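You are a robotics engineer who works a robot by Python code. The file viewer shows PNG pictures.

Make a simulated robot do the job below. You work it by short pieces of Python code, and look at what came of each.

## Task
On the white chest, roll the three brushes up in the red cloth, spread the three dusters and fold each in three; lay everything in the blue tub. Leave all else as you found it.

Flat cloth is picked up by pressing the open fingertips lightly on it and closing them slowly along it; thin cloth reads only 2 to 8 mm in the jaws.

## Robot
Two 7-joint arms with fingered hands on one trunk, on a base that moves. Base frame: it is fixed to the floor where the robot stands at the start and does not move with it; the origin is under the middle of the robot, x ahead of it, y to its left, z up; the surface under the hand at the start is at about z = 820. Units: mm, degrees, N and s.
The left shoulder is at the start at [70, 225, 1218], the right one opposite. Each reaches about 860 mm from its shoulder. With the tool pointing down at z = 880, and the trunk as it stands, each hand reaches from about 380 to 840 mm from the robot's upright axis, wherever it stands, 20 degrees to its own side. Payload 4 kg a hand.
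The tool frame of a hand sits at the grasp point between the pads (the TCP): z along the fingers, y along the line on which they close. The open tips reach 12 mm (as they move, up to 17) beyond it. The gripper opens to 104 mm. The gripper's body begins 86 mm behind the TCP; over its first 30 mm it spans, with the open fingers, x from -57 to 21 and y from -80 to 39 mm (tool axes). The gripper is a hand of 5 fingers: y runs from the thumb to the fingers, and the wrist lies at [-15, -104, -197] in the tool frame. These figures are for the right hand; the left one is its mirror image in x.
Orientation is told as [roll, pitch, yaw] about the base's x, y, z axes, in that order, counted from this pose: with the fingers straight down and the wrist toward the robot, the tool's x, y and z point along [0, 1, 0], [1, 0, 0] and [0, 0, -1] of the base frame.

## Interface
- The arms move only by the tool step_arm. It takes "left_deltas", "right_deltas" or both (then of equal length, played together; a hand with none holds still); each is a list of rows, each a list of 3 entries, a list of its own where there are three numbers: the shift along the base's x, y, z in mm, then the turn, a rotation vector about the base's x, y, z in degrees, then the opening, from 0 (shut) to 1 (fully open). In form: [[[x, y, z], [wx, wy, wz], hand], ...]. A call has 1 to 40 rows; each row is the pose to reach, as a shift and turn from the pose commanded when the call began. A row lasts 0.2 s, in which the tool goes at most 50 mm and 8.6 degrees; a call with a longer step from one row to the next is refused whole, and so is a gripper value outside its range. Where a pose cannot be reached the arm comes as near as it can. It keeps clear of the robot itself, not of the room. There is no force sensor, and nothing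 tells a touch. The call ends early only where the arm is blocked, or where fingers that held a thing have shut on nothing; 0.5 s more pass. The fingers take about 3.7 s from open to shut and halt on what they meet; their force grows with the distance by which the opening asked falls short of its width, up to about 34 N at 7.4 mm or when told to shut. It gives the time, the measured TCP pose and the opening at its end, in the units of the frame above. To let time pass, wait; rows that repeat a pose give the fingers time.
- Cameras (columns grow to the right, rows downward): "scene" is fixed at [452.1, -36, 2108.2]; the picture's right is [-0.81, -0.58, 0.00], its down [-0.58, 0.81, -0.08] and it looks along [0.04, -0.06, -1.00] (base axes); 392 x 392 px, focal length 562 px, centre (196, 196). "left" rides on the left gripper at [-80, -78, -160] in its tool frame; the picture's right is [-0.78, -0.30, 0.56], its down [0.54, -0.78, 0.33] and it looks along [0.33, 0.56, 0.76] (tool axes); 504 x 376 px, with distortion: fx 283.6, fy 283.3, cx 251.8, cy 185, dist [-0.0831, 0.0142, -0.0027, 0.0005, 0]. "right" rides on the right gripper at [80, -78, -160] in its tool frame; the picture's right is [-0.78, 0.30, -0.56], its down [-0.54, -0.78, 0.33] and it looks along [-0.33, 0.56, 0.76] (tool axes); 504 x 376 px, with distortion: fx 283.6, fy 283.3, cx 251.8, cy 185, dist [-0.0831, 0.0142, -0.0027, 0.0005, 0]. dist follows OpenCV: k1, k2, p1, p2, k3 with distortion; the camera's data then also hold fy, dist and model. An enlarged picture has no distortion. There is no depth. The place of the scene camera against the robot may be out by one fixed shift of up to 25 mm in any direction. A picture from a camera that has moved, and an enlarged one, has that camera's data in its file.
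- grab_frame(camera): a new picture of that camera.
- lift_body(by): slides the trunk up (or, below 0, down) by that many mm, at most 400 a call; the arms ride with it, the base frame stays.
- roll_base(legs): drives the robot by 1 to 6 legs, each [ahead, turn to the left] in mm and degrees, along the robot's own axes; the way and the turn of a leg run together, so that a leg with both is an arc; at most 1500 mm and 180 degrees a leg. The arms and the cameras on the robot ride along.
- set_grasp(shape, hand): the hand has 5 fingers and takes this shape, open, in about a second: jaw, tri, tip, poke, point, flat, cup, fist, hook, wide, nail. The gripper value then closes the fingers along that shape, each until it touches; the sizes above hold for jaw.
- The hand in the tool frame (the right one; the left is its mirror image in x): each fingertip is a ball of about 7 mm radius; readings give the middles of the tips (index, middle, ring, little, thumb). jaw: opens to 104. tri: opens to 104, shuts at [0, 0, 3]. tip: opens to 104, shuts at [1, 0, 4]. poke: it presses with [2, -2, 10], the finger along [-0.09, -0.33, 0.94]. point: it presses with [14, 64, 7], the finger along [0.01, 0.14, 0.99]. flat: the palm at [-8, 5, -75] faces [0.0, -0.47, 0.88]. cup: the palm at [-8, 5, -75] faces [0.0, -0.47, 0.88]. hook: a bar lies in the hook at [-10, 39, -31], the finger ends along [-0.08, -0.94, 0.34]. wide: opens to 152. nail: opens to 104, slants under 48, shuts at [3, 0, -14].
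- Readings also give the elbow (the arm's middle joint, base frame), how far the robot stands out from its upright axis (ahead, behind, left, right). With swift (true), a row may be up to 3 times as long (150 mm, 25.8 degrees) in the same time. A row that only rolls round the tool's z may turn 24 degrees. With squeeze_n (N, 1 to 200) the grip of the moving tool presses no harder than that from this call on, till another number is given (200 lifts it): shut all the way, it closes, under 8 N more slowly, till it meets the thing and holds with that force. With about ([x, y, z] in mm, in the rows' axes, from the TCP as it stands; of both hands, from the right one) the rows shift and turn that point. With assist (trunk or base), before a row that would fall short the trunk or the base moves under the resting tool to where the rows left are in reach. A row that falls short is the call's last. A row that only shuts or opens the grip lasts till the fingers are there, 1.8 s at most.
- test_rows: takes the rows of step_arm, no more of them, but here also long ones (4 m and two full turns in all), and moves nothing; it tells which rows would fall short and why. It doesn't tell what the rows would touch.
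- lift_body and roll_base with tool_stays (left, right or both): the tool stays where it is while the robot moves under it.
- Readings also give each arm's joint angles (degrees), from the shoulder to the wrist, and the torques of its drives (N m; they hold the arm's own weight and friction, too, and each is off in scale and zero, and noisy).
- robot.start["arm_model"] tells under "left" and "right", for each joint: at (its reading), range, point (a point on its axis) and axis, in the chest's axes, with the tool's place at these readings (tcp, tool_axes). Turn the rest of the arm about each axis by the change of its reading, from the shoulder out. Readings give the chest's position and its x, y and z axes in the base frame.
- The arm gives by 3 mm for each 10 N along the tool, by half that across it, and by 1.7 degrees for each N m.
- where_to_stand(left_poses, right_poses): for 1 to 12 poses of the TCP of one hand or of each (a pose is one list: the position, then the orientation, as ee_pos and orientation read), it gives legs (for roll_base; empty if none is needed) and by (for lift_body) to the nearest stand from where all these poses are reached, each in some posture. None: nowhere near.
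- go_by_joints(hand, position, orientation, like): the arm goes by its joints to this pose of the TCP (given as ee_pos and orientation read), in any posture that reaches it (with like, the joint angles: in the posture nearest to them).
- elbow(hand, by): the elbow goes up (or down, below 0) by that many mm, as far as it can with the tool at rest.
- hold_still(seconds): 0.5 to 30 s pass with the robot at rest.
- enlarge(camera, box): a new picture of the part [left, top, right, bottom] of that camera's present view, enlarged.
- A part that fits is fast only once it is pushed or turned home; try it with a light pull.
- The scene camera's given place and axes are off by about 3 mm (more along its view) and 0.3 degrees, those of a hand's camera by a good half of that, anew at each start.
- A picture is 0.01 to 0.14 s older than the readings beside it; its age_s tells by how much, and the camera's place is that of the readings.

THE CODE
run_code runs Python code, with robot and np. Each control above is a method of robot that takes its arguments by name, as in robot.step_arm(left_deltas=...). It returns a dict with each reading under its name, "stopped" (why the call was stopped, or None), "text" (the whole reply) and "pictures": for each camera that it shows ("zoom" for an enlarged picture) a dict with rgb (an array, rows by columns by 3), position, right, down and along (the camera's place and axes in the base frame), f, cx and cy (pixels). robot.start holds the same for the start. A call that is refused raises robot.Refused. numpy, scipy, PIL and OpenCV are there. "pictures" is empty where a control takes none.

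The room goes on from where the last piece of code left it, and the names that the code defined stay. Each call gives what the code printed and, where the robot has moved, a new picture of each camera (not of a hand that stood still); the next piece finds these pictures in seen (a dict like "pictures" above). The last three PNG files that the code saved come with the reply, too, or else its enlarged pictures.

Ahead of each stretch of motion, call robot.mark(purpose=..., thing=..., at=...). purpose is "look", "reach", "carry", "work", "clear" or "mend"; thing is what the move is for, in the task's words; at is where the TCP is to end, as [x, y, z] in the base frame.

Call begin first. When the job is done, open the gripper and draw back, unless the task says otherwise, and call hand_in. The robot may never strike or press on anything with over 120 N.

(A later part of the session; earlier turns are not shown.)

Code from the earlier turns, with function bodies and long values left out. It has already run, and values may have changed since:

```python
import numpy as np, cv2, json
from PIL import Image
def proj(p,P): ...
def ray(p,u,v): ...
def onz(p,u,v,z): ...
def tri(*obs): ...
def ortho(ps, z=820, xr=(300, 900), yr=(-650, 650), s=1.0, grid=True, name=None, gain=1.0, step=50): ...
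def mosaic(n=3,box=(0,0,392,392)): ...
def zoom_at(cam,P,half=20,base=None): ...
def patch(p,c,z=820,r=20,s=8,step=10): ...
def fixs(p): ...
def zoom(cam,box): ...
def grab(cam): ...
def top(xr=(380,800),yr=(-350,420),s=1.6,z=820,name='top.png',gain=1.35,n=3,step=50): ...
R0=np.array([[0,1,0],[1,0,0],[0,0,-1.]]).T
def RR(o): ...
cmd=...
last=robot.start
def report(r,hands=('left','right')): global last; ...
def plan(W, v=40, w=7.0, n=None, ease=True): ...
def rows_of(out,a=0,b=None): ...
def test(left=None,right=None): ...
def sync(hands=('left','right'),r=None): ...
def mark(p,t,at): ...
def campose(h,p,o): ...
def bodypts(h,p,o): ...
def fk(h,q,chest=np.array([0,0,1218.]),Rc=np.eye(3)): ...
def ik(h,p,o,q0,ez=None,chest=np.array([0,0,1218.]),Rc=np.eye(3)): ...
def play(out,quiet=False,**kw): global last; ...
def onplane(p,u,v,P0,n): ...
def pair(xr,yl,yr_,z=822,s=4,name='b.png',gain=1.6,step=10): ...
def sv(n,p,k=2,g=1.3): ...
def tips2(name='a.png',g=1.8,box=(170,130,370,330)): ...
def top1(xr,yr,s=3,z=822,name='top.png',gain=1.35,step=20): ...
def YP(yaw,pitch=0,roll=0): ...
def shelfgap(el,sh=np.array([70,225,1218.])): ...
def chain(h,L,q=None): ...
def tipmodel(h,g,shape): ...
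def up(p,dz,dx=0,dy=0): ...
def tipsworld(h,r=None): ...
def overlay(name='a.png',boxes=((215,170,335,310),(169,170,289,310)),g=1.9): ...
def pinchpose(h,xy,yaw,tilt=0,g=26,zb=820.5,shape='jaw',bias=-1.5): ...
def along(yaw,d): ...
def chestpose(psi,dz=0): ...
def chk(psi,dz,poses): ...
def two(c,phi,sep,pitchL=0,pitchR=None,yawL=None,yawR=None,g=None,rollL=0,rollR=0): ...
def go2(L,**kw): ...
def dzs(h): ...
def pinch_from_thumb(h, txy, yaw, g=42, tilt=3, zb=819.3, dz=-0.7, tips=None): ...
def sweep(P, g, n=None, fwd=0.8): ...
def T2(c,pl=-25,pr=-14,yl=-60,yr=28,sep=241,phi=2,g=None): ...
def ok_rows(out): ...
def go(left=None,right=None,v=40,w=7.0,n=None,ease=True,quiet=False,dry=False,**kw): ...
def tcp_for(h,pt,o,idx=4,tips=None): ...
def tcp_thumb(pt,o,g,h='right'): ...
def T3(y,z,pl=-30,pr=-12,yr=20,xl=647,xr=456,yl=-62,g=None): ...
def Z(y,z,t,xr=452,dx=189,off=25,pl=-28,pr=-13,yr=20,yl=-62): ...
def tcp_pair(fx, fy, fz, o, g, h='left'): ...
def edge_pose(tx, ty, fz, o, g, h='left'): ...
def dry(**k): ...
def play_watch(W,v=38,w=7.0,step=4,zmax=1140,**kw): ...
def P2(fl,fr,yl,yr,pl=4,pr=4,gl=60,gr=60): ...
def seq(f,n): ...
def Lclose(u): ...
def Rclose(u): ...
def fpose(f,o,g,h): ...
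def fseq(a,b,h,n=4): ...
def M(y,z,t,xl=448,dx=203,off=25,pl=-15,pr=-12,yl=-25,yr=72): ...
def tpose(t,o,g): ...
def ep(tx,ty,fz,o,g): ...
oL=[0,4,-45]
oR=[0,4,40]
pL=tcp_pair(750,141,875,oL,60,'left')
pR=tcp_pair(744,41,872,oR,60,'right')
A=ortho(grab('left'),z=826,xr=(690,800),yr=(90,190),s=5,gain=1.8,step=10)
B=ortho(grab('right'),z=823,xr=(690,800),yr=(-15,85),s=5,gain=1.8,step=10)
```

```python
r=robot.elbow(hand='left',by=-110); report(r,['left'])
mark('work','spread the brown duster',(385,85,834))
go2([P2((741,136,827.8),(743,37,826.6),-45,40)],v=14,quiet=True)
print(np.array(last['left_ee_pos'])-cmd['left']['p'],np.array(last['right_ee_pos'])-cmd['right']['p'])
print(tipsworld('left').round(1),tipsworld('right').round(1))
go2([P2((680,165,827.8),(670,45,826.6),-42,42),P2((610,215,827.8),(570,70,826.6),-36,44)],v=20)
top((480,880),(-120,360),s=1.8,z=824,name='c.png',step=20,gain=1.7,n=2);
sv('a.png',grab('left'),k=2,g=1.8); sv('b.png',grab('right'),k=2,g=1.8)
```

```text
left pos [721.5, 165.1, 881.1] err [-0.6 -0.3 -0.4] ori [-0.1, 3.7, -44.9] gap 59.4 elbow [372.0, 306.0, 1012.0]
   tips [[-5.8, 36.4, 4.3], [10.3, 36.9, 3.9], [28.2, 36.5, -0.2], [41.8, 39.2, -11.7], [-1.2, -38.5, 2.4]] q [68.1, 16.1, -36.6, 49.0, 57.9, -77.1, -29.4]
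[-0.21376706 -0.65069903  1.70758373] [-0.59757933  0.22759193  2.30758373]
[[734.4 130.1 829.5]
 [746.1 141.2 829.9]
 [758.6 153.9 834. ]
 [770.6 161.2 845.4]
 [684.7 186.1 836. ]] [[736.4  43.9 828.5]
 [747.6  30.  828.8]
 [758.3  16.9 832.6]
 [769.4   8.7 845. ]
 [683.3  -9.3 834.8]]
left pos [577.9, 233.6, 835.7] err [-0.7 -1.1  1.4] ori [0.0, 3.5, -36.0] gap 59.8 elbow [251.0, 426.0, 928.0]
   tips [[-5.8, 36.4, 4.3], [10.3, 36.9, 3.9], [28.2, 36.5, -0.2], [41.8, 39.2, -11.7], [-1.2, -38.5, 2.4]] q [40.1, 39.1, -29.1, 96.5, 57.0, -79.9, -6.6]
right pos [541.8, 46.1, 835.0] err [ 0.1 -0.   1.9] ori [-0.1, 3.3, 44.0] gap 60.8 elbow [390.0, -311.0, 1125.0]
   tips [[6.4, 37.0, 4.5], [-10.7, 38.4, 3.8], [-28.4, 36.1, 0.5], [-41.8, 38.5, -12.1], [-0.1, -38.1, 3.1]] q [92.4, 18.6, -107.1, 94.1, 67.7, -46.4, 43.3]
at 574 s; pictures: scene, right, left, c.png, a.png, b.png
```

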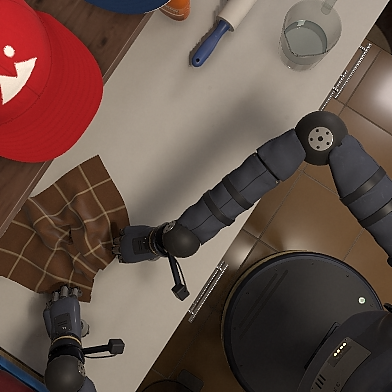

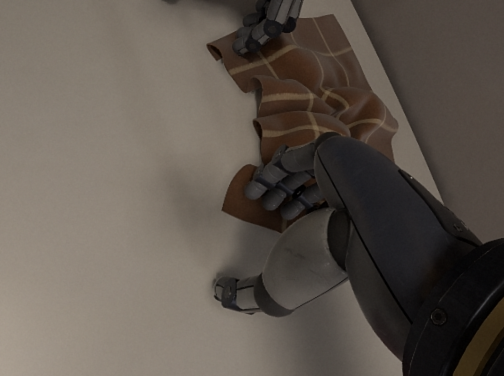

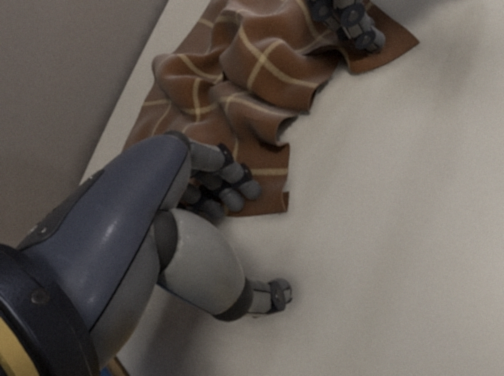

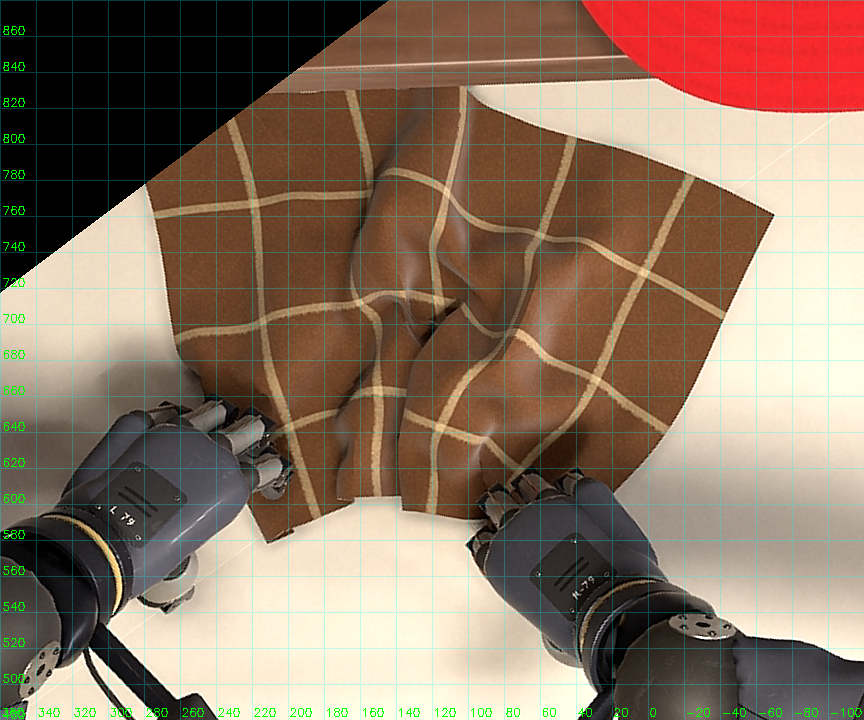

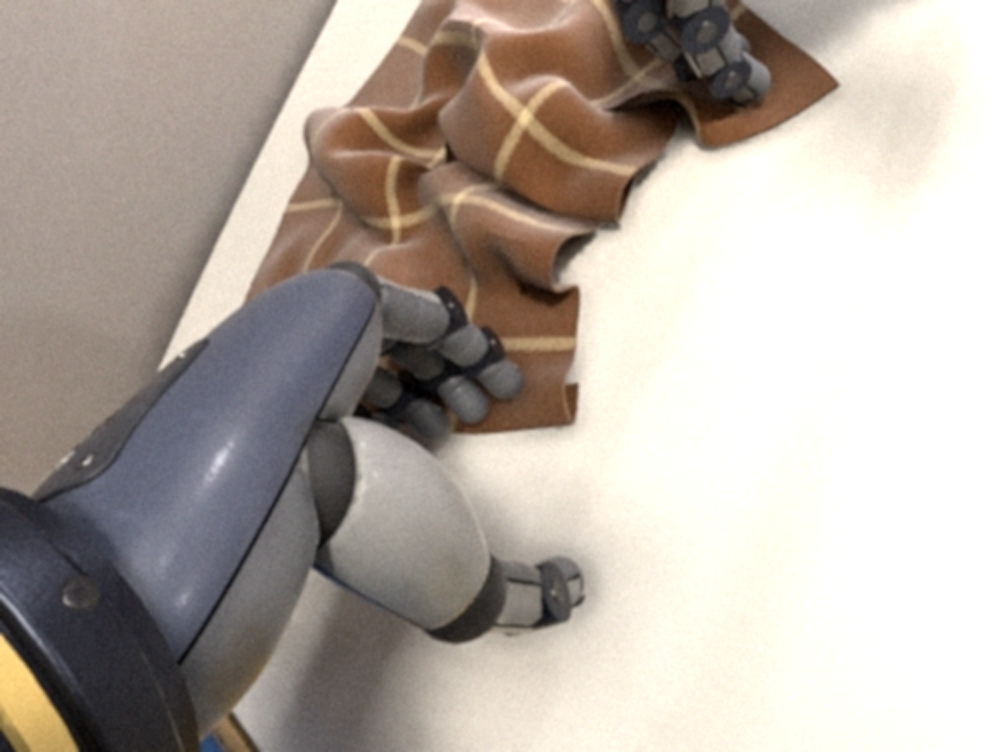

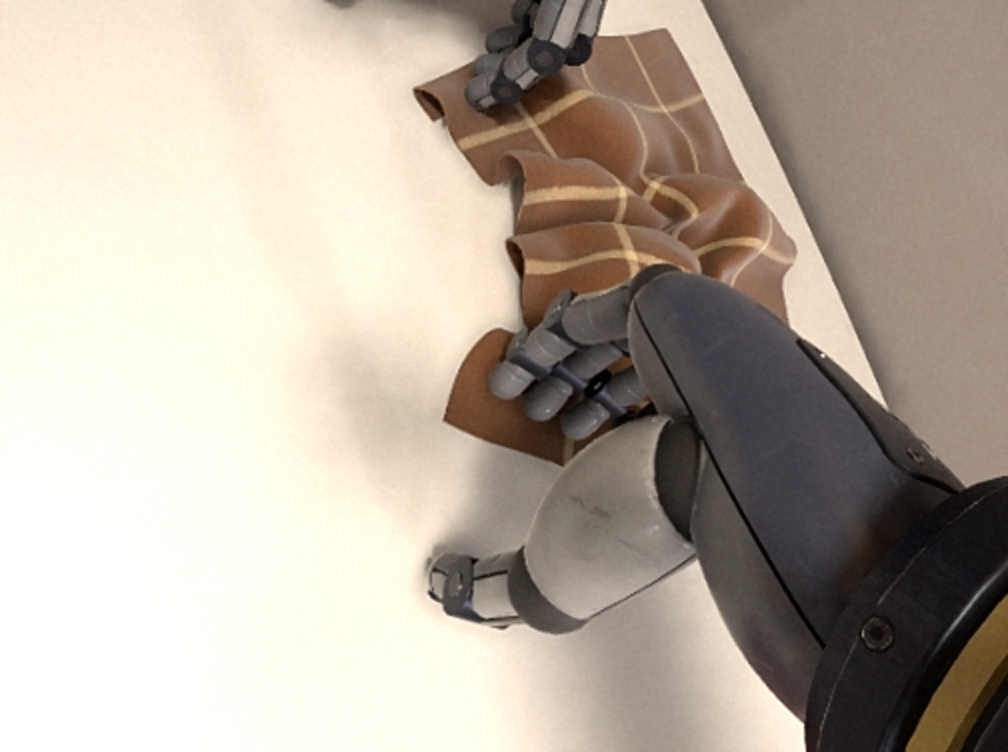

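```python
go2([P2((540,262,827.8),(490,78,826.8),-28,47),P2((475,300,827.8),(410,82,826.8),-22,50)],v=22)
top((360,760),(-100,420),s=1.8,z=824,name='c.png',step=20,gain=1.7,n=2);
sv('a.png',grab('left'),k=2,g=1.8); sv('b.png',grab('right'),k=2,g=1.8)
```

```text
left pos [439.1, 310.9, 835.6] err [-0.7 -0.6  1.3] ori [0.2, 3.8, -22.2] gap 59.8 elbow [104.0, 518.0, 965.0]
   tips [[-5.8, 36.4, 4.3], [10.9, 37.2, 3.4], [28.2, 36.5, -0.2], [41.8, 39.2, -11.7], [-1.2, -38.5, 2.4]] q [5.8, 62.7, -6.7, 125.5, 59.7, -72.9, 13.1]
right pos [384.7, 55.3, 835.0] err [ 0.4 -0.   1.7] ori [0.1, 3.4, 50.2] gap 60.3 elbow [387.0, -320.0, 1124.0]
   tips [[6.4, 37.0, 4.5], [-10.5, 36.8, 3.8], [-28.4, 36.1, 0.5], [-41.8, 38.5, -12.1], [-0.1, -38.1, 3.1]] q [92.6, 20.2, -107.9, 122.8, 50.8, -57.1, 66.8]
at 576 s; pictures: scene, right, left, c.png, a.png, b.png
```

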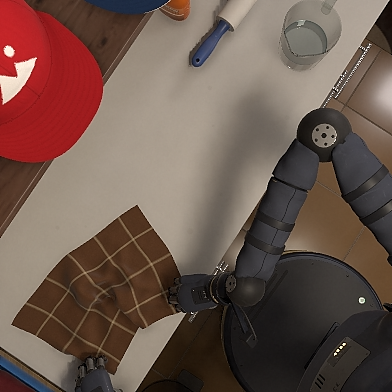

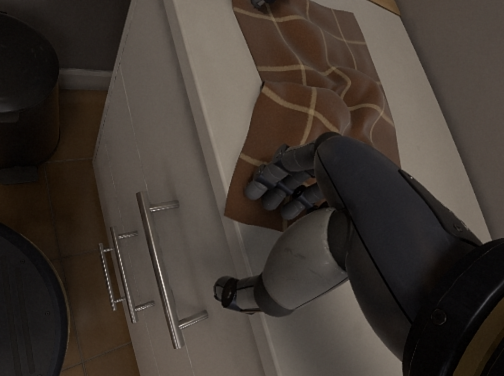

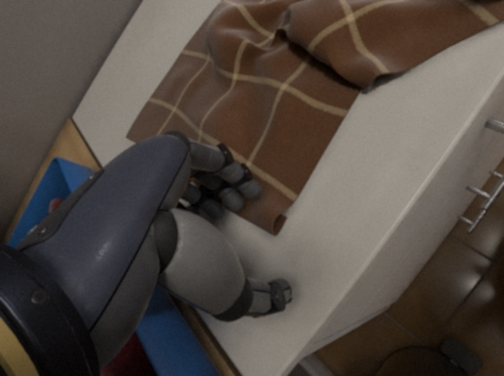

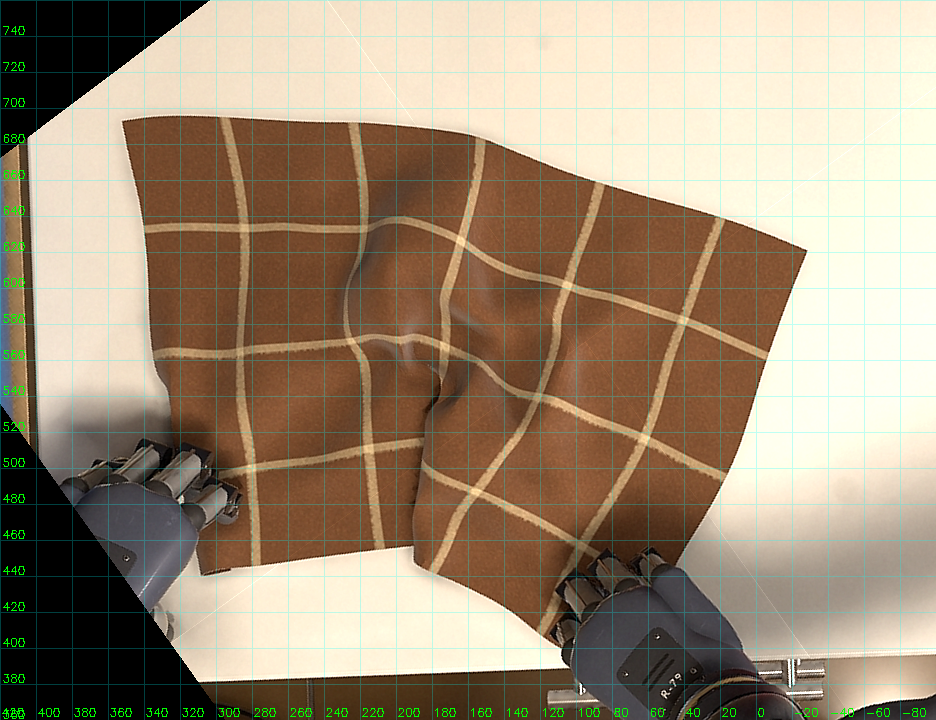

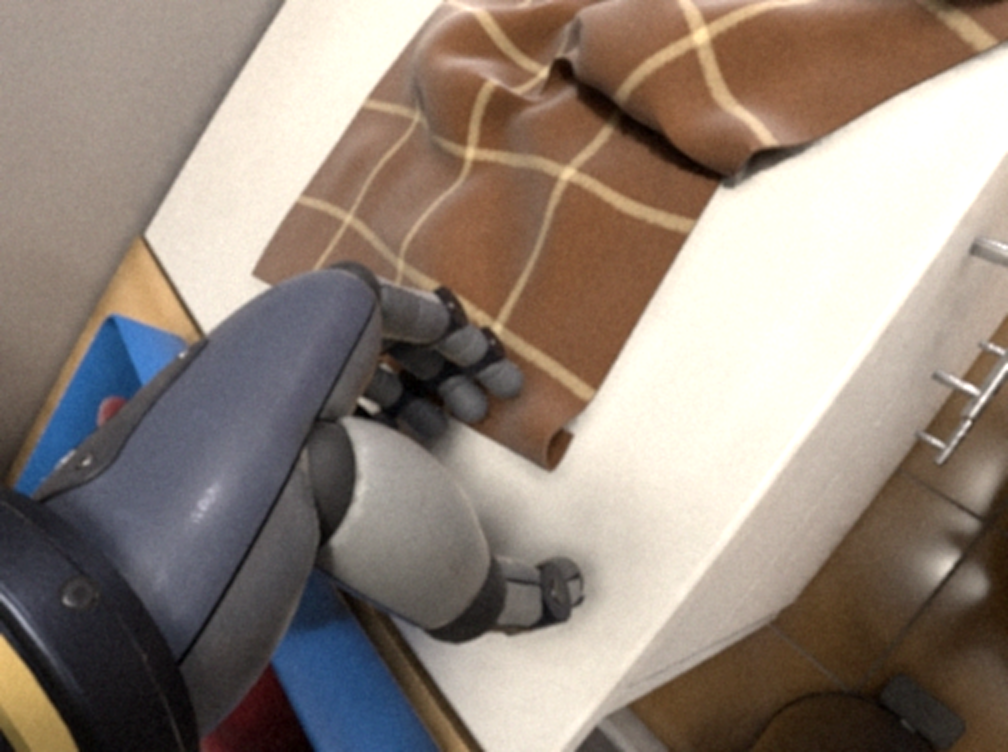

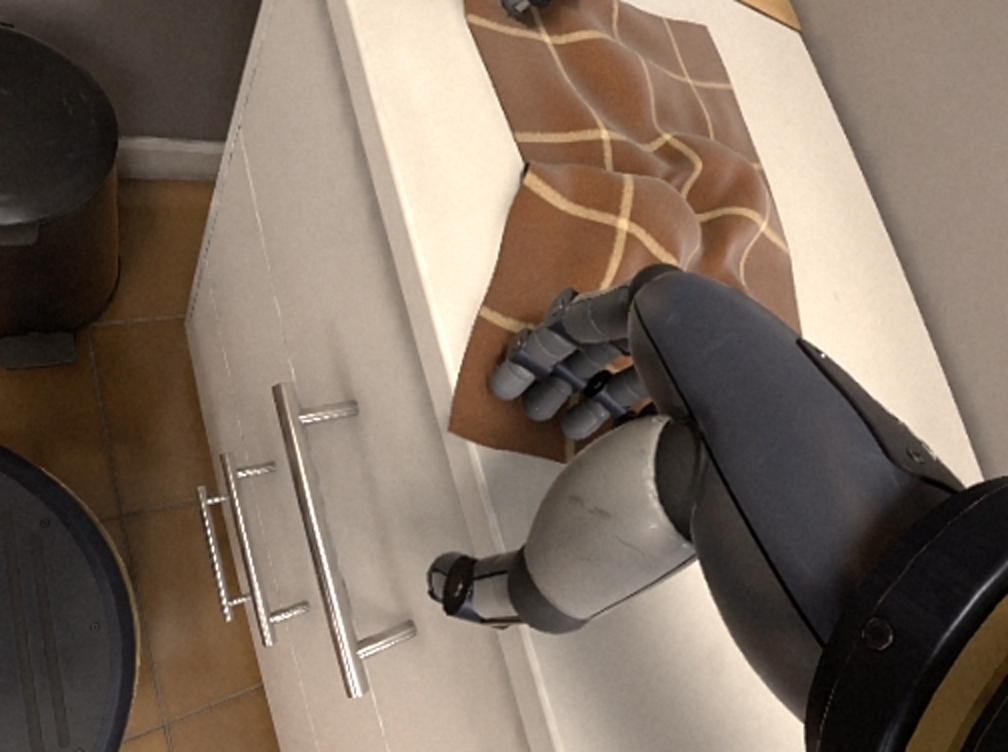

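```python
import inspect
ps=top(xr=(330,780),yr=(-260,420),s=1.6,name='top.png')
sv('l.png',grab('left')); sv('r.png',grab('right'))
print(tipsworld('left').round(1)); print(tipsworld('right').round(1))
```

```text
[[470.3 291.9 828.9]
 [477.4 307.1 829.8]
 [483.5 323.2 833.5]
 [491.8 334.5 844.8]
 [402.9 324.4 835.8]]
[[403.2  87.6 828.3]
 [416.1  76.6 829. ]
 [429.6  64.8 832.3]
 [441.9  58.6 844.7]
 [360.3  25.9 834.2]]
at 576 s; pictures: top.png, l.png, r.png
```

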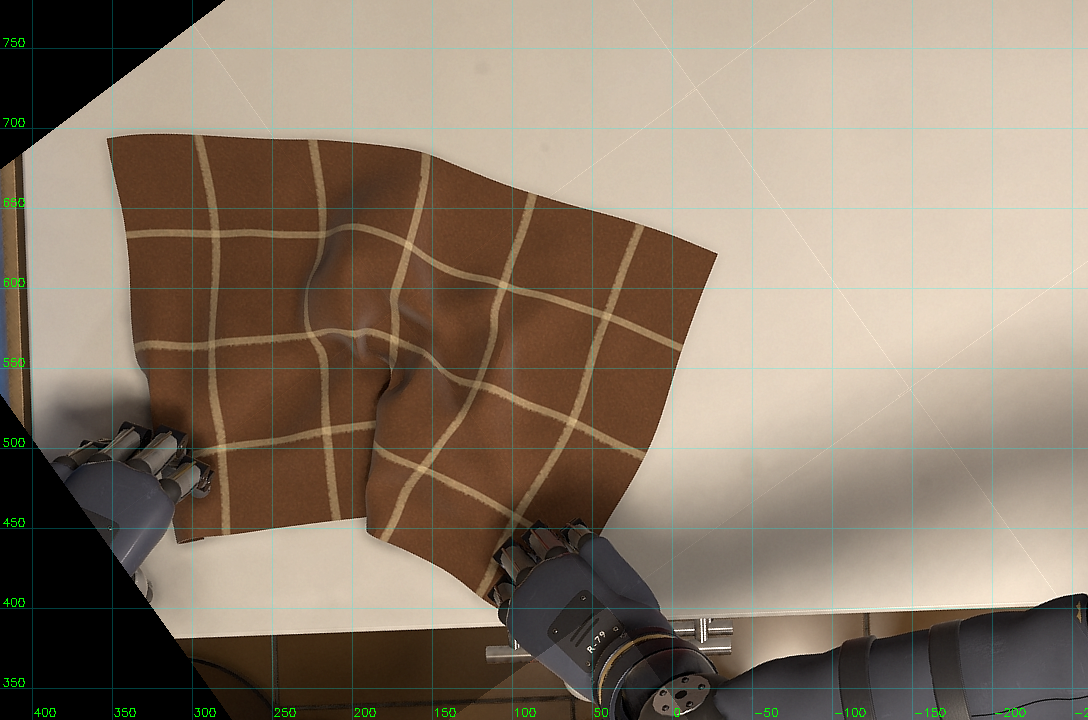

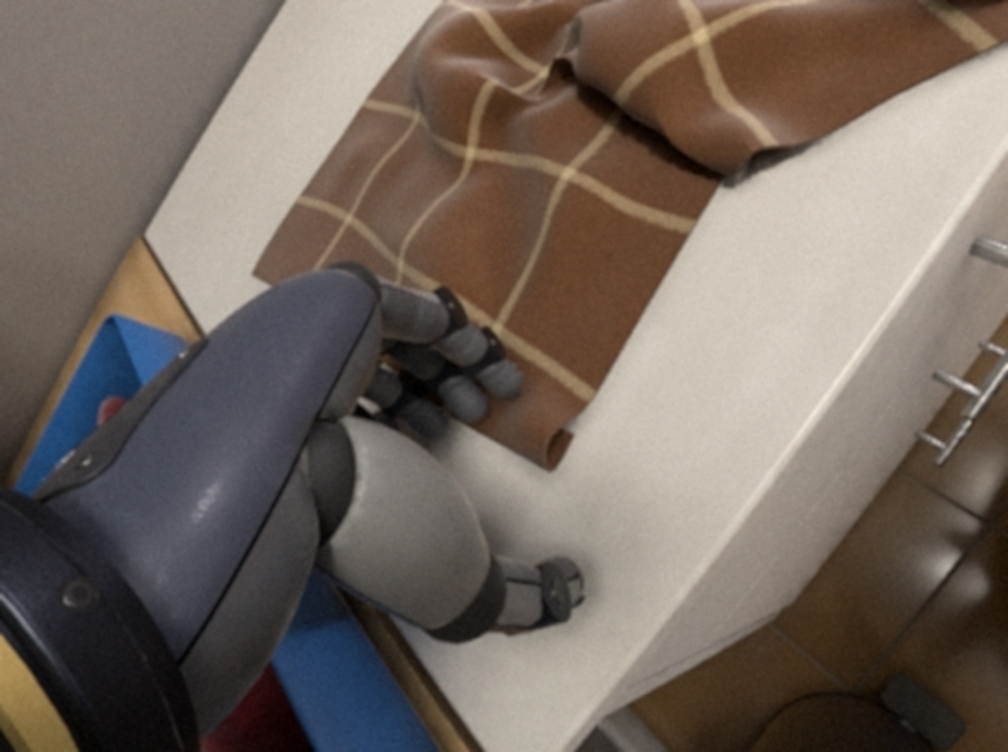

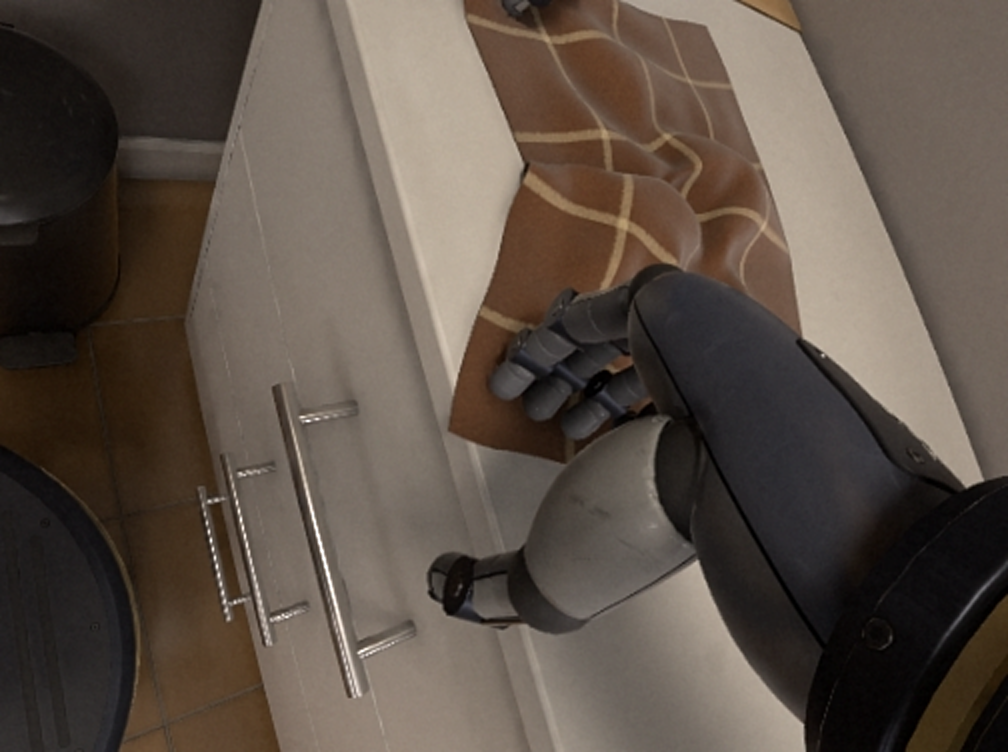

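```python
pr=grab('right')
for uv in [(449,432),(483,308),(560,462),(465,368),(500,448)]:
    print(uv,np.round(onz(pr,uv[0]/2,uv[1]/2,822.5),1) if True else '')
```

```text
(449, 432) [380.7  74.2 822.5]
(483, 308) [409.  121.  822.5]
(560, 462) [427.   54.  822.5]
(465, 368) [393.9  97.1 822.5]
(500, 448) [400.5  64.7 822.5]
at 576 s; pictures: none, as the robot has not moved
```

```python
txy=np.array([590,-22.7])
pR,oR=pinch_from_thumb('right',txy,70,g=40,tilt=2,zb=820,dz=-0.8)
print(pR,oR)
oL=[0,-33,-33]
fL=np.array([414.5,80.0])
hov=fpose((fL[0]+2,fL[1]+6,850),oL,46,'left'); print(hov)
Lw=[((437,307,858),[0,0,-22],56),((425,245,872),[0,-14,-27],50),((408,160,866),[0,-27,-31],46),hov]
Rw=[((388,52,858),[0,4,50],56),((470,25,878),[0,2,58],48),((560,5,866),[oR[0],oR[1],67],42),(up(pR,18),oR,40)]
print(go(left=Lw,right=Rw,dry=True))
print(chk(0,-100,{'left':[(p,o) for p,o,g in Lw]}))
```

```text
[599.23439103   2.96719482 830.80179504] [-2, -0.42739747520378674, 70]
(array([392.04492863,  98.90040081, 836.76825245]), [0, -33, -33], 46)
of 8 rows: left hand would fall short: row 6, 7, 8 (row 6: joint 4 at its end (1 is at the shoulder); short by 38.0 mm and 5.0 degrees; another posture of the arm reaches the last pose; with assist the robot looks for a place from which the rows are in reach)
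left fingertips at the last pose, as now bent (base frame): [[416.0, 76.0, 854.0], [425.0, 90.0, 855.0], [433.0, 105.0, 857.0], [436.0, 120.0, 868.0], [366.0, 115.0, 814.0]]
right fingertips at the last pose, as now bent (base frame): [[606.0, 40.0, 845.0], [622.0, 34.0, 845.0], [638.0, 28.0, 850.0], [651.0, 25.0, 862.0], [586.0, -33.0, 845.0]]
NOT ok
False
[('l', [1, 64, 0, 129, 61, -71, 14], 0.0, [93, 521, 972]), ('l', [-8, 56, 4, 139, 52, -61, 14], 0.0, [63, 500, 935]), ('l', [-13, 39, -4, 144, 36, -53, 7], 5.2, [32, 433, 863]), ('l', [-19, 28, -15, 143, 21, -45, 1], 0.0, [-8, 373, 833])]
at 576 s; pictures: scene
```

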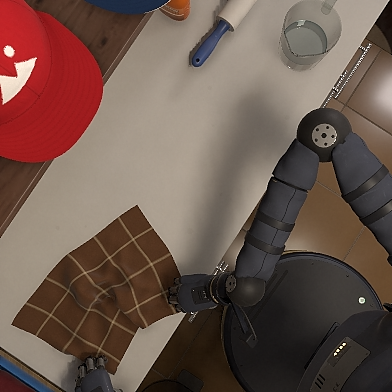

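```python
def thumb_of(p,o,g,h='left'): return np.array(p)+RR(o).as_matrix()@R0@np.array([0,-g/2-7.3,2.8])
def wrist_of(p,o,h='left'): return np.array(p)+RR(o).as_matrix()@R0@np.array([15 if h=='left' else -15,-104,-197])
print(last['left_chest'] if 'left_chest' in last else [ (k,last[k]) for k in last if 'chest' in k])
for oH,zf in [([0,-28,-33],846),([0,-25,-33],846),([0,-33,-33],842)]:
    hov=fpose((fL[0]+2,fL[1]+4,zf),oH,46,'left')
    Lw=[((438,305,856),[0,1,-22],56),((432,235,864),[0,-6,-26],50),((410,150,854),[0,-15,-31],46),hov]
    print([ (thumb_of(*w).round(),round(np.linalg.norm(wrist_of(w[0],w[1])-[70,225,1118]))) for w in Lw])
    go(left=Lw,right=Rw,dry=True)
```

```text
[('chest position', [-0.2, -0.2, 1115.7]), ('chest axes', [[1.0, 0.0031, 0.0002], [-0.0031, 1.0, 0.0002], [-0.0002, -0.0002, 1.0]])]
[(array([405., 318., 854.]), 316), (array([403., 249., 858.]), 277), (array([386., 165., 843.]), 241), (array([370., 111., 819.]), 236)]
of 9 rows: left hand would fall short: row 7, 8, 9 (row 7: joint 4 at its end (1 is at the shoulder); short by 9.0 mm and 2.0 degrees; the last pose is in reach with the trunk moved by 50.0 mm; with assist the robot looks for a place from which the rows are in reach)
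left fingertips at the last pose, as now bent (base frame): [[416.0, 73.0, 849.0], [425.0, 88.0, 850.0], [433.0, 103.0, 853.0], [438.0, 117.0, 864.0], [364.0, 115.0, 815.0]]
right fingertips at the last pose, as now bent (base frame): [[606.0, 40.0, 845.0], [622.0, 34.0, 845.0], [638.0, 28.0, 850.0], [651.0, 25.0, 862.0], [586.0, -33.0, 845.0]]
NOT ok
[(array([405., 318., 854.]), 316), (array([403., 249., 858.]), 277), (array([386., 165., 843.]), 241), (array([369., 112., 821.]), 233)]
of 8 rows: left hand would fall short: row 7, 8 (row 7: joint 4 at its end (1 is at the shoulder); short by 29.0 mm and 5.0 degrees; the last pose is in reach with the trunk moved by 50.0 mm; with assist the robot looks for a place from which the rows are in reach)
left fingertips at the last pose, as now bent (base frame): [[417.0, 73.0, 849.0], [426.0, 88.0, 850.0], [434.0, 103.0, 852.0], [439.0, 116.0, 864.0], [363.0, 116.0, 818.0]]
right fingertips at the last pose, as now bent (base frame): [[606.0, 40.0, 845.0], [622.0, 34.0, 845.0], [638.0, 28.0, 850.0], [651.0, 25.0, 862.0], [586.0, -33.0, 845.0]]
NOT ok
[(array([405., 318., 854.]), 316), (array([403., 249., 858.]), 277), (array([386., 165., 843.]), 241), (array([372., 110., 810.]), 246)]
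of 9 rows: left hand would fall short: row 7 (row 7: joint 4 at its end (1 is at the shoulder); short by 18.0 mm and 5.0 degrees; another posture of the arm reaches the last pose; with assist the robot looks for a place from which the rows are in reach)
left fingertips at the last pose, as now bent (base frame): [[416.0, 74.0, 846.0], [425.0, 88.0, 847.0], [433.0, 103.0, 849.0], [436.0, 118.0, 860.0], [366.0, 113.0, 806.0]]
right fingertips at the last pose, as now bent (base frame): [[606.0, 40.0, 845.0], [622.0, 34.0, 845.0], [638.0, 28.0, 850.0], [651.0, 25.0, 862.0], [586.0, -33.0, 845.0]]
NOT ok
at 576 s; pictures: scene
```

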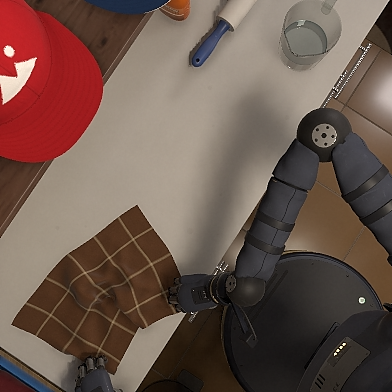

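```python
for oH,zf,mid1,mid2 in [([0,-35,-40],843,((440,240,864),[0,-10,-32],50),((403,145,850),[0,-30,-44],46)),
                   ([0,-36,-42],843,((440,240,864),[0,-12,-34],50),((400,150,850),[0,-34,-46],46))]:
    hov=fpose((fL[0]+1,fL[1]+3,zf),oH,46,'left')
    Lw=[((438,305,856),[0,1,-22],56),mid1,mid2,hov]
    print([ (thumb_of(*w).round(),round(np.linalg.norm(wrist_of(w[0],w[1])-[70,225,1116]))) for w in Lw])
    go(left=Lw,right=Rw,dry=True)
    out=plan({'left':Lw,'right':Rw}); p,q,g=out['left']
    print(np.array([p[i]+q[i].as_matrix()@R0@np.array([0,-g[i]*52-7.3,2.8]) for i in range(len(p))]).round())
for o in ([0,-33,-33],[0,-35,-40]):
  for f,oo,g in [((414.5,80,826.8),o,46),((386,80,826.8),o,34),((384,80,826.8),[0,-52,o[2]],10)]:
    w=fpose(f,oo,g,'left'); print(o,thumb_of(*w).round(),round(np.linalg.norm(wrist_of(w[0],w[1])-[70,225,1116])))
```

```text
[(array([405., 318., 854.]), 316), (array([413., 257., 856.]), 291), (array([385., 162., 832.]), 262), (array([375., 113., 809.]), 259)]
ok
[[405. 321. 851.]
 [408. 303. 856.]
 [412. 273. 857.]
 [413. 245. 854.]
 [406. 220. 849.]
 [395. 194. 842.]
 [386. 166. 833.]
 [379. 132. 819.]
 [375. 113. 809.]]
[(array([405., 318., 854.]), 316), (array([414., 257., 855.]), 293), (array([384., 167., 831.]), 271), (array([377., 114., 808.]), 266)]
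ok
[[405. 321. 850.]
 [407. 306. 856.]
 [411. 283. 856.]
 [414. 258. 855.]
 [411. 236. 851.]
 [401. 215. 845.]
 [390. 192. 838.]
 [383. 166. 830.]
 [379. 133. 817.]
 [377. 114. 808.]]
[0, -33, -33] [370. 106. 795.] 255
[0, -33, -33] [350. 100. 801.] 238
[0, -33, -33] [369.  87. 808.] 287
[0, -35, -40] [374. 110. 793.] 270
[0, -35, -40] [353. 104. 800.] 252
[0, -35, -40] [370.  88. 808.] 296
at 576 s; pictures: scene
```

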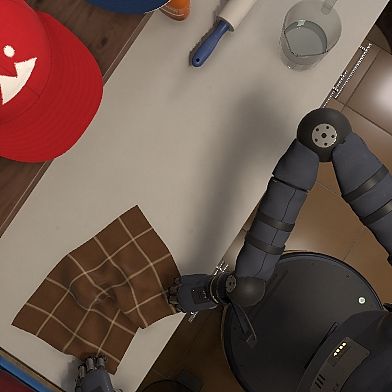

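```python
oL=[0,-31,-39]
hov=fpose((fL[0],fL[1]+3,843),oL,52,'left')
Lw=[((438,305,856),[0,1,-22],58),((436,240,865),[0,-12,-34],55),((396,150,852),[0,-30,-45],52),hov]
print([ (thumb_of(*w).round(),round(np.linalg.norm(wrist_of(w[0],w[1])-[70,225,1116]))) for w in Lw])
out=plan({'left':Lw,'right':Rw},v=34); p,q,g=out['left']
T=np.array([p[i]+q[i].as_matrix()@R0@np.array([0,-g[i]*52-7.3,2.8]) for i in range(len(p))]); print(T.round())
mark('reach','brown duster: the two corners of its right end',up(pR,18))
go(left=Lw,right=Rw,v=34)
pr=grab('right'); pl=grab('left')
ortho(pr,z=822.5,xr=(540,680),yr=(-70,80),s=5,name='r.png',gain=1.5,step=20)
sv('l.png',pl)
print(tipsworld('right').round(1)); print(tipsworld('left').round(1))
```

```text
[(array([404., 319., 854.]), 316), (array([408., 259., 855.]), 289), (array([377., 169., 833.]), 259), (array([368., 117., 810.]), 249)]
[[404. 321. 850.]
 [405. 307. 856.]
 [407. 282. 857.]
 [408. 255. 855.]
 [399. 227. 849.]
 [385. 196. 841.]
 [376. 165. 832.]
 [370. 133. 818.]
 [368. 117. 810.]]
left pos [388.7, 99.6, 829.5] err [-0.5 -0.7  0.3] ori [0.2, -31.1, -39.2] gap 52.4 elbow [9.0, 398.0, 841.0]
   tips [[-6.3, 32.8, 3.7], [10.6, 33.4, 4.4], [26.0, 34.3, -0.5], [42.3, 35.5, -12.2], [0.4, -34.8, 3.1]] q [-16.3, 32.5, -14.4, 141.6, 31.1, -44.7, -3.5]
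right pos [598.3, 3.4, 848.6] err [-0.9  0.4 -0.2] ori [-1.6, -0.4, 70.0] gap 40.9 elbow [381.0, -338.0, 1103.0]
   tips [[5.8, 27.2, 3.8], [-10.5, 27.1, 4.3], [-27.9, 28.0, 0.1], [-43.0, 30.0, -11.8], [-0.3, -28.3, 2.6]] q [88.1, 23.7, -99.7, 78.6, 101.6, -43.2, -21.0]
[[602.3  30.9 844.8]
 [617.6  25.3 844.8]
 [634.1  20.2 849.5]
 [648.6  16.9 861.8]
 [589.  -23.3 845.8]]
[[408.   75.8 843.3]
 [419.3  88.3 843. ]
 [427.7 101.4 847.7]
 [434.  117.2 858.4]
 [367.1 117.7 808.9]]
at 579 s; pictures: scene, right, left, r.png, l.png
```

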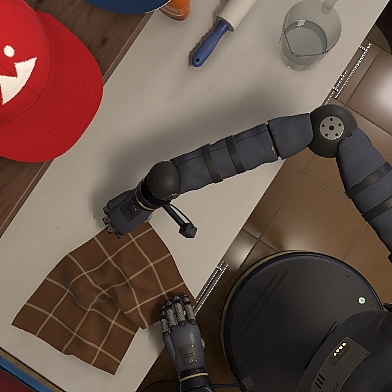

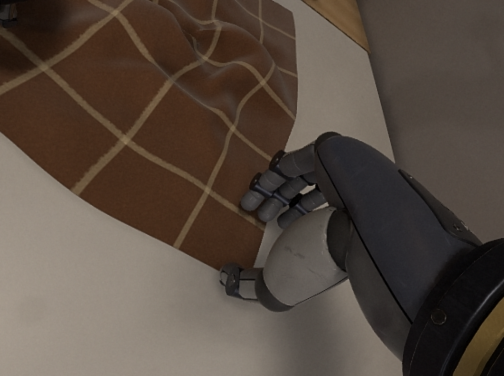

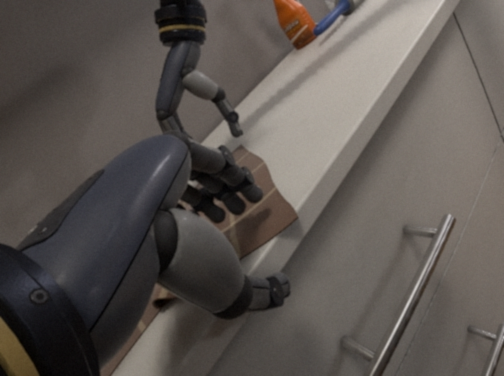

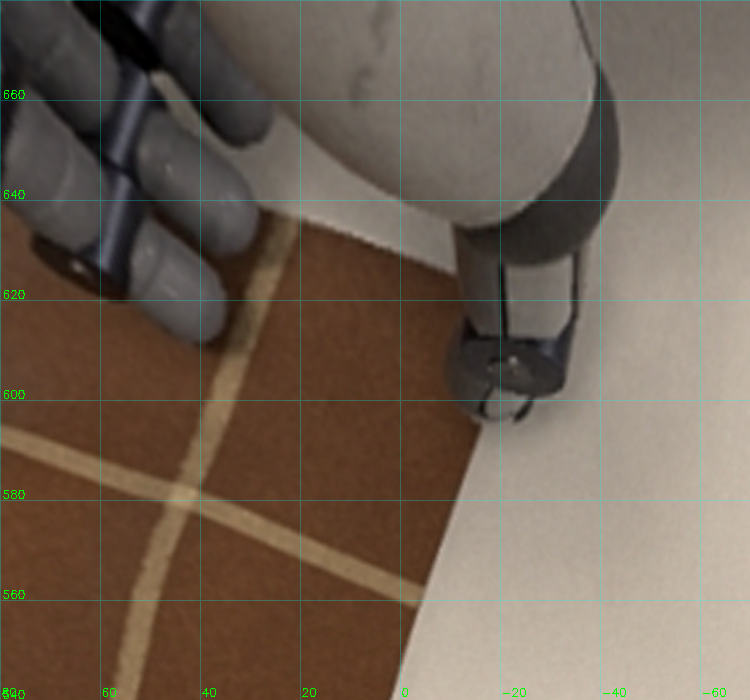

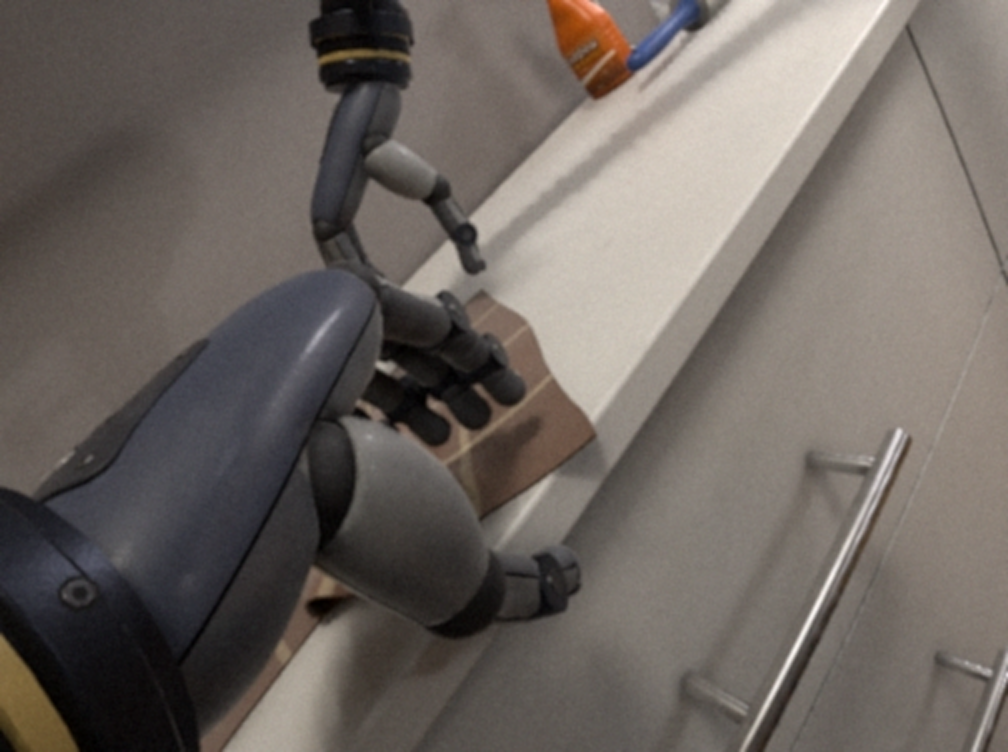

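```python
pR,oR=pinch_from_thumb('right',[591.8,-19.3],70,g=40,tilt=2,zb=820,dz=-0.8)
mark('reach','brown duster: far right corner',pR)
go(right=[(up(pR,5),oR,40),(pR,oR,40)],v=10)
print(tipsworld('right').round(1))
mark('work','pinch the far right corner of the brown duster',pR-along(70,11))
go(right=[(pR-along(70,(40-12)/2*0.8),oR,12)],n=12,ease=False,squeeze_n=26)
print(tipsworld('right').round(1))
go(right=[(None,None,0)],n=4,ease=False,squeeze_n=14)
sv('r.png',zoom('right',(150,150,350,300)))
```

```text
right pos [600.6, 6.8, 832.5] err [-0.4  0.4  1.7] ori [-1.7, -0.5, 70.0] gap 40.9 elbow [383.0, -332.0, 1096.0]
   tips [[5.8, 27.2, 3.8], [-10.5, 27.1, 4.3], [-27.9, 28.0, 0.1], [-43.0, 30.0, -11.8], [-0.3, -28.3, 2.6]] q [86.9, 22.5, -100.9, 77.0, 101.7, -41.3, -22.0]
[[604.6  34.3 828.8]
 [619.9  28.7 828.8]
 [636.4  23.6 833.5]
 [650.9  20.3 845.8]
 [591.3 -19.9 829.7]]
right pos [596.6, -3.8, 831.9] err [-0.6  0.4  1.1] ori [-1.8, -0.5, 70.0] gap 10.1 elbow [379.0, -343.0, 1096.0]
   tips [[5.2, 11.7, 2.8], [-11.4, 10.7, 3.1], [-27.8, 7.8, 0.1], [-42.3, 10.8, -11.5], [0.7, -4.3, -0.1]] q [86.8, 24.5, -100.9, 78.9, 101.2, -41.2, -22.0]
[[595.8   9.  829. ]
 [611.1   2.3 829.3]
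 [625.4  -6.  832.7]
 [639.6  -8.1 844.8]
 [594.5  -7.6 831.9]]
right pos [597.1, -4.0, 832.1] err [-0.1  0.2  1.3] ori [-1.8, -0.5, 69.9] gap 7.0 elbow [379.0, -343.0, 1096.0]
   tips [[5.9, 9.2, 2.6], [-9.1, 8.4, 2.4], [-27.7, 5.7, -0.1], [-41.5, 7.7, -11.3], [1.8, -5.0, 0.4]] q [86.8, 24.5, -100.9, 78.9, 101.2, -41.2, -22.0]
at 585 s; pictures: scene, right, r.png
```

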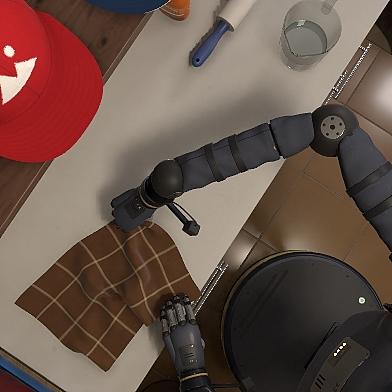

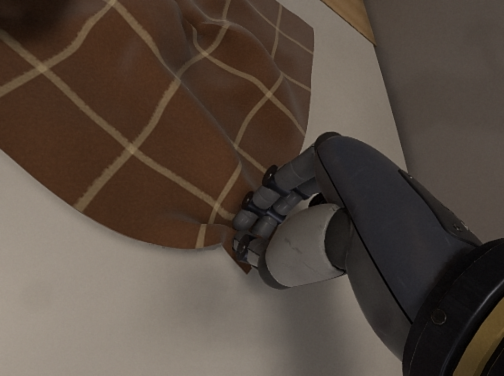

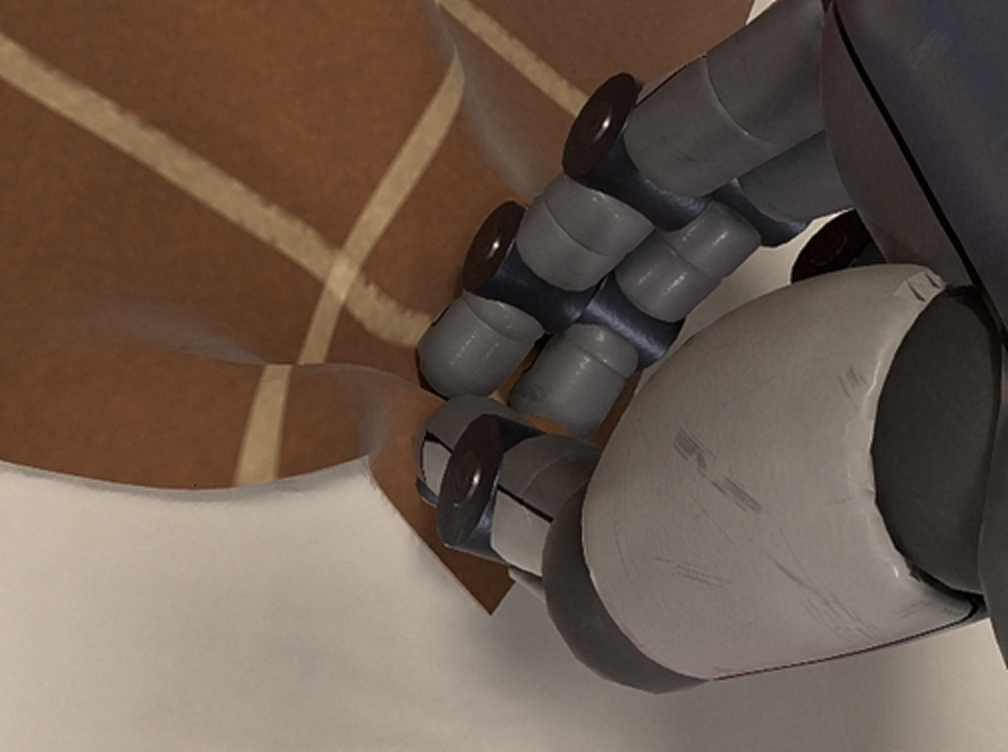

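```python
p0=cmd['right']['p'].copy()
mark('work','lift the far corner of the brown duster and give slack',up(p0,28,-16,0))
go(right=[(up(p0,12,-4,0),None,None),(up(p0,28,-16,0),None,None)],v=12)
sv('r.png',zoom('right',(150,150,350,300)))
sv('l.png',grab('left'))
ps=top(xr=(330,780),yr=(-160,420),s=1.6,name='top.png')
```

```text
right pos [580.6, -4.3, 858.9] err [-0.6 -0.1  0.1] ori [-1.8, -0.4, 70.0] gap 5.9 elbow [375.0, -355.0, 1113.0]
   tips [[5.9, 9.2, 2.6], [-10.5, 9.4, 2.2], [-27.7, 5.7, -0.1], [-41.5, 7.7, -11.3], [0.3, -4.5, 0.0]] q [89.9, 26.8, -100.7, 84.8, 99.5, -42.5, -16.8]
at 586 s; pictures: scene, right, r.png, l.png, top.png
```

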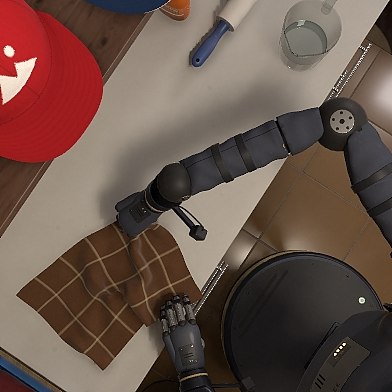

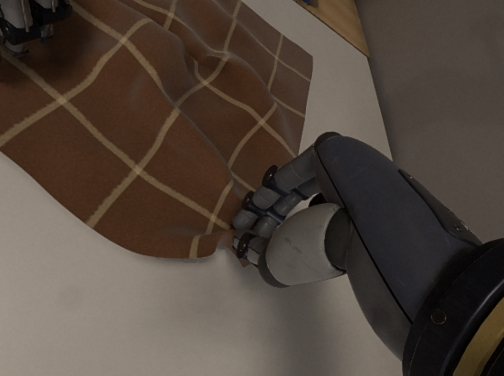

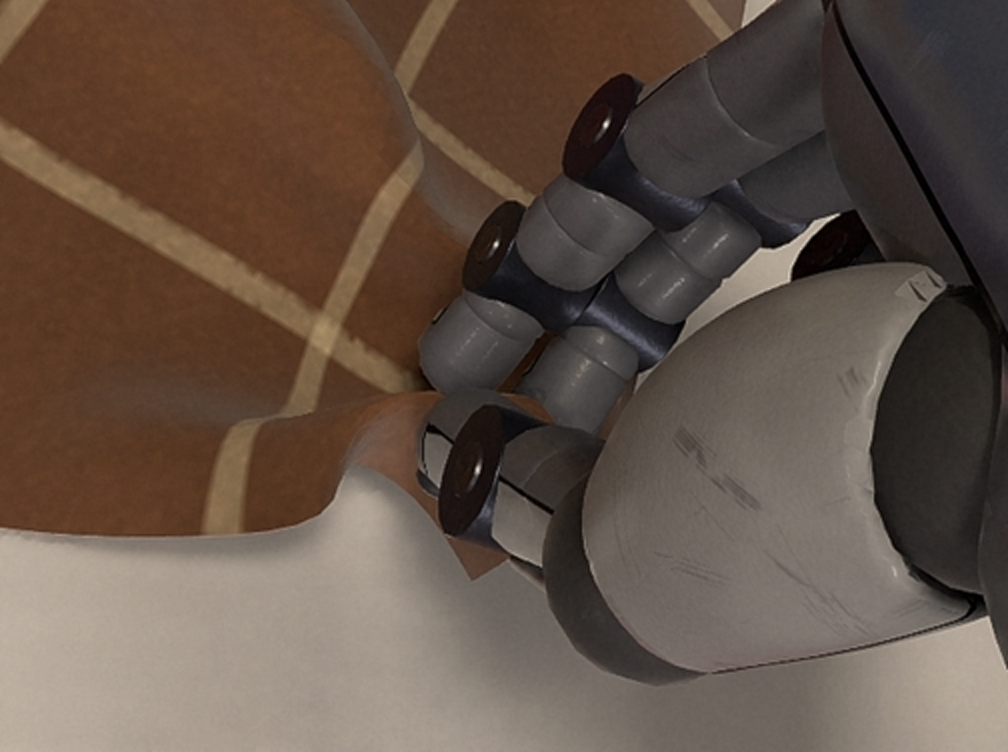

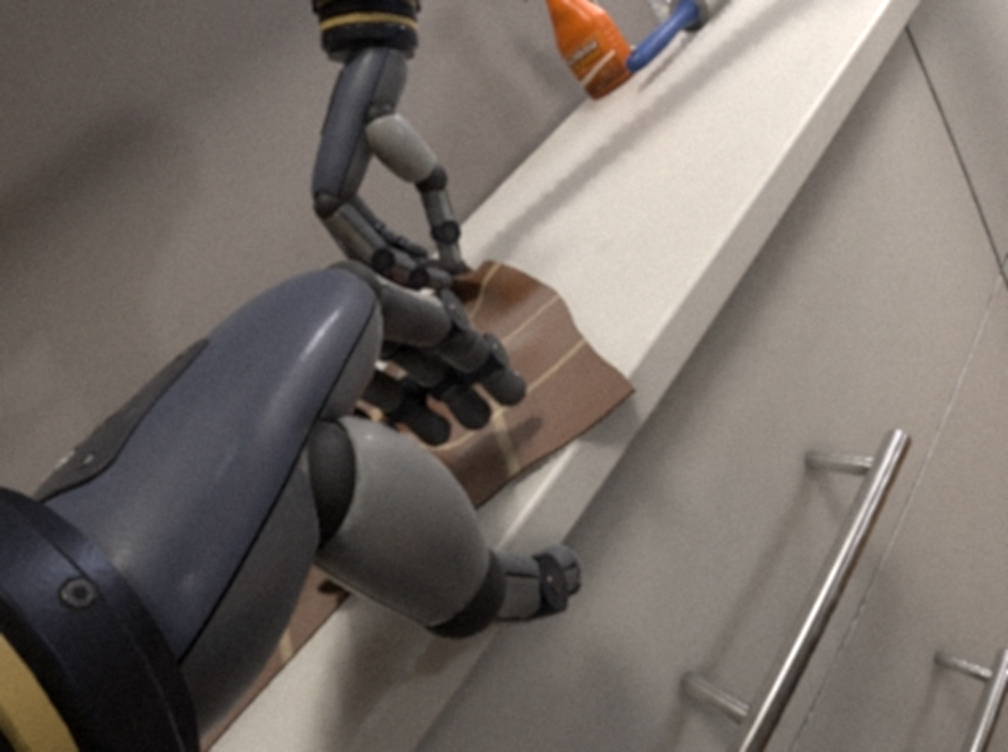

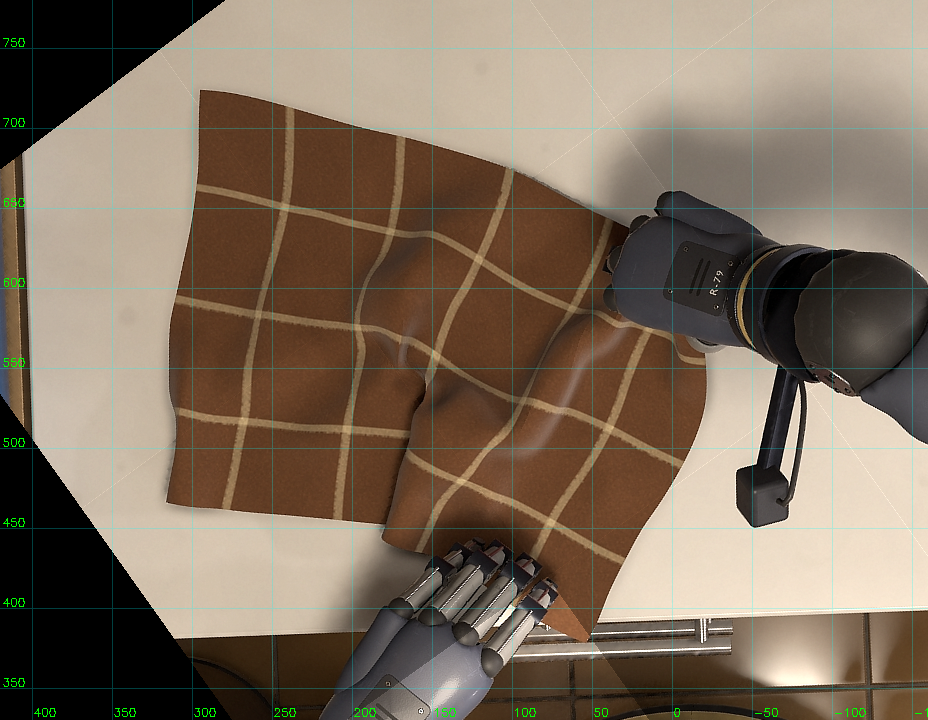

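```python
pl=grab('left')
for uv in [(633,391),(475,508),(586,343),(550,455)]:
    print(uv,np.round(onz(pl,uv[0]/2,uv[1]/2,822.5),1))
ortho(pl,z=822.5,xr=(350,480),yr=(0,150),s=5,name='l.png',gain=1.5,step=20)
```

```text
(633, 391) [374.   53.4 822.5]
(475, 508) [409.5 115.7 822.5]
(586, 343) [424.   30.3 822.5]
(550, 455) [391.1  85.9 822.5]
at 586 s; pictures: l.png
```

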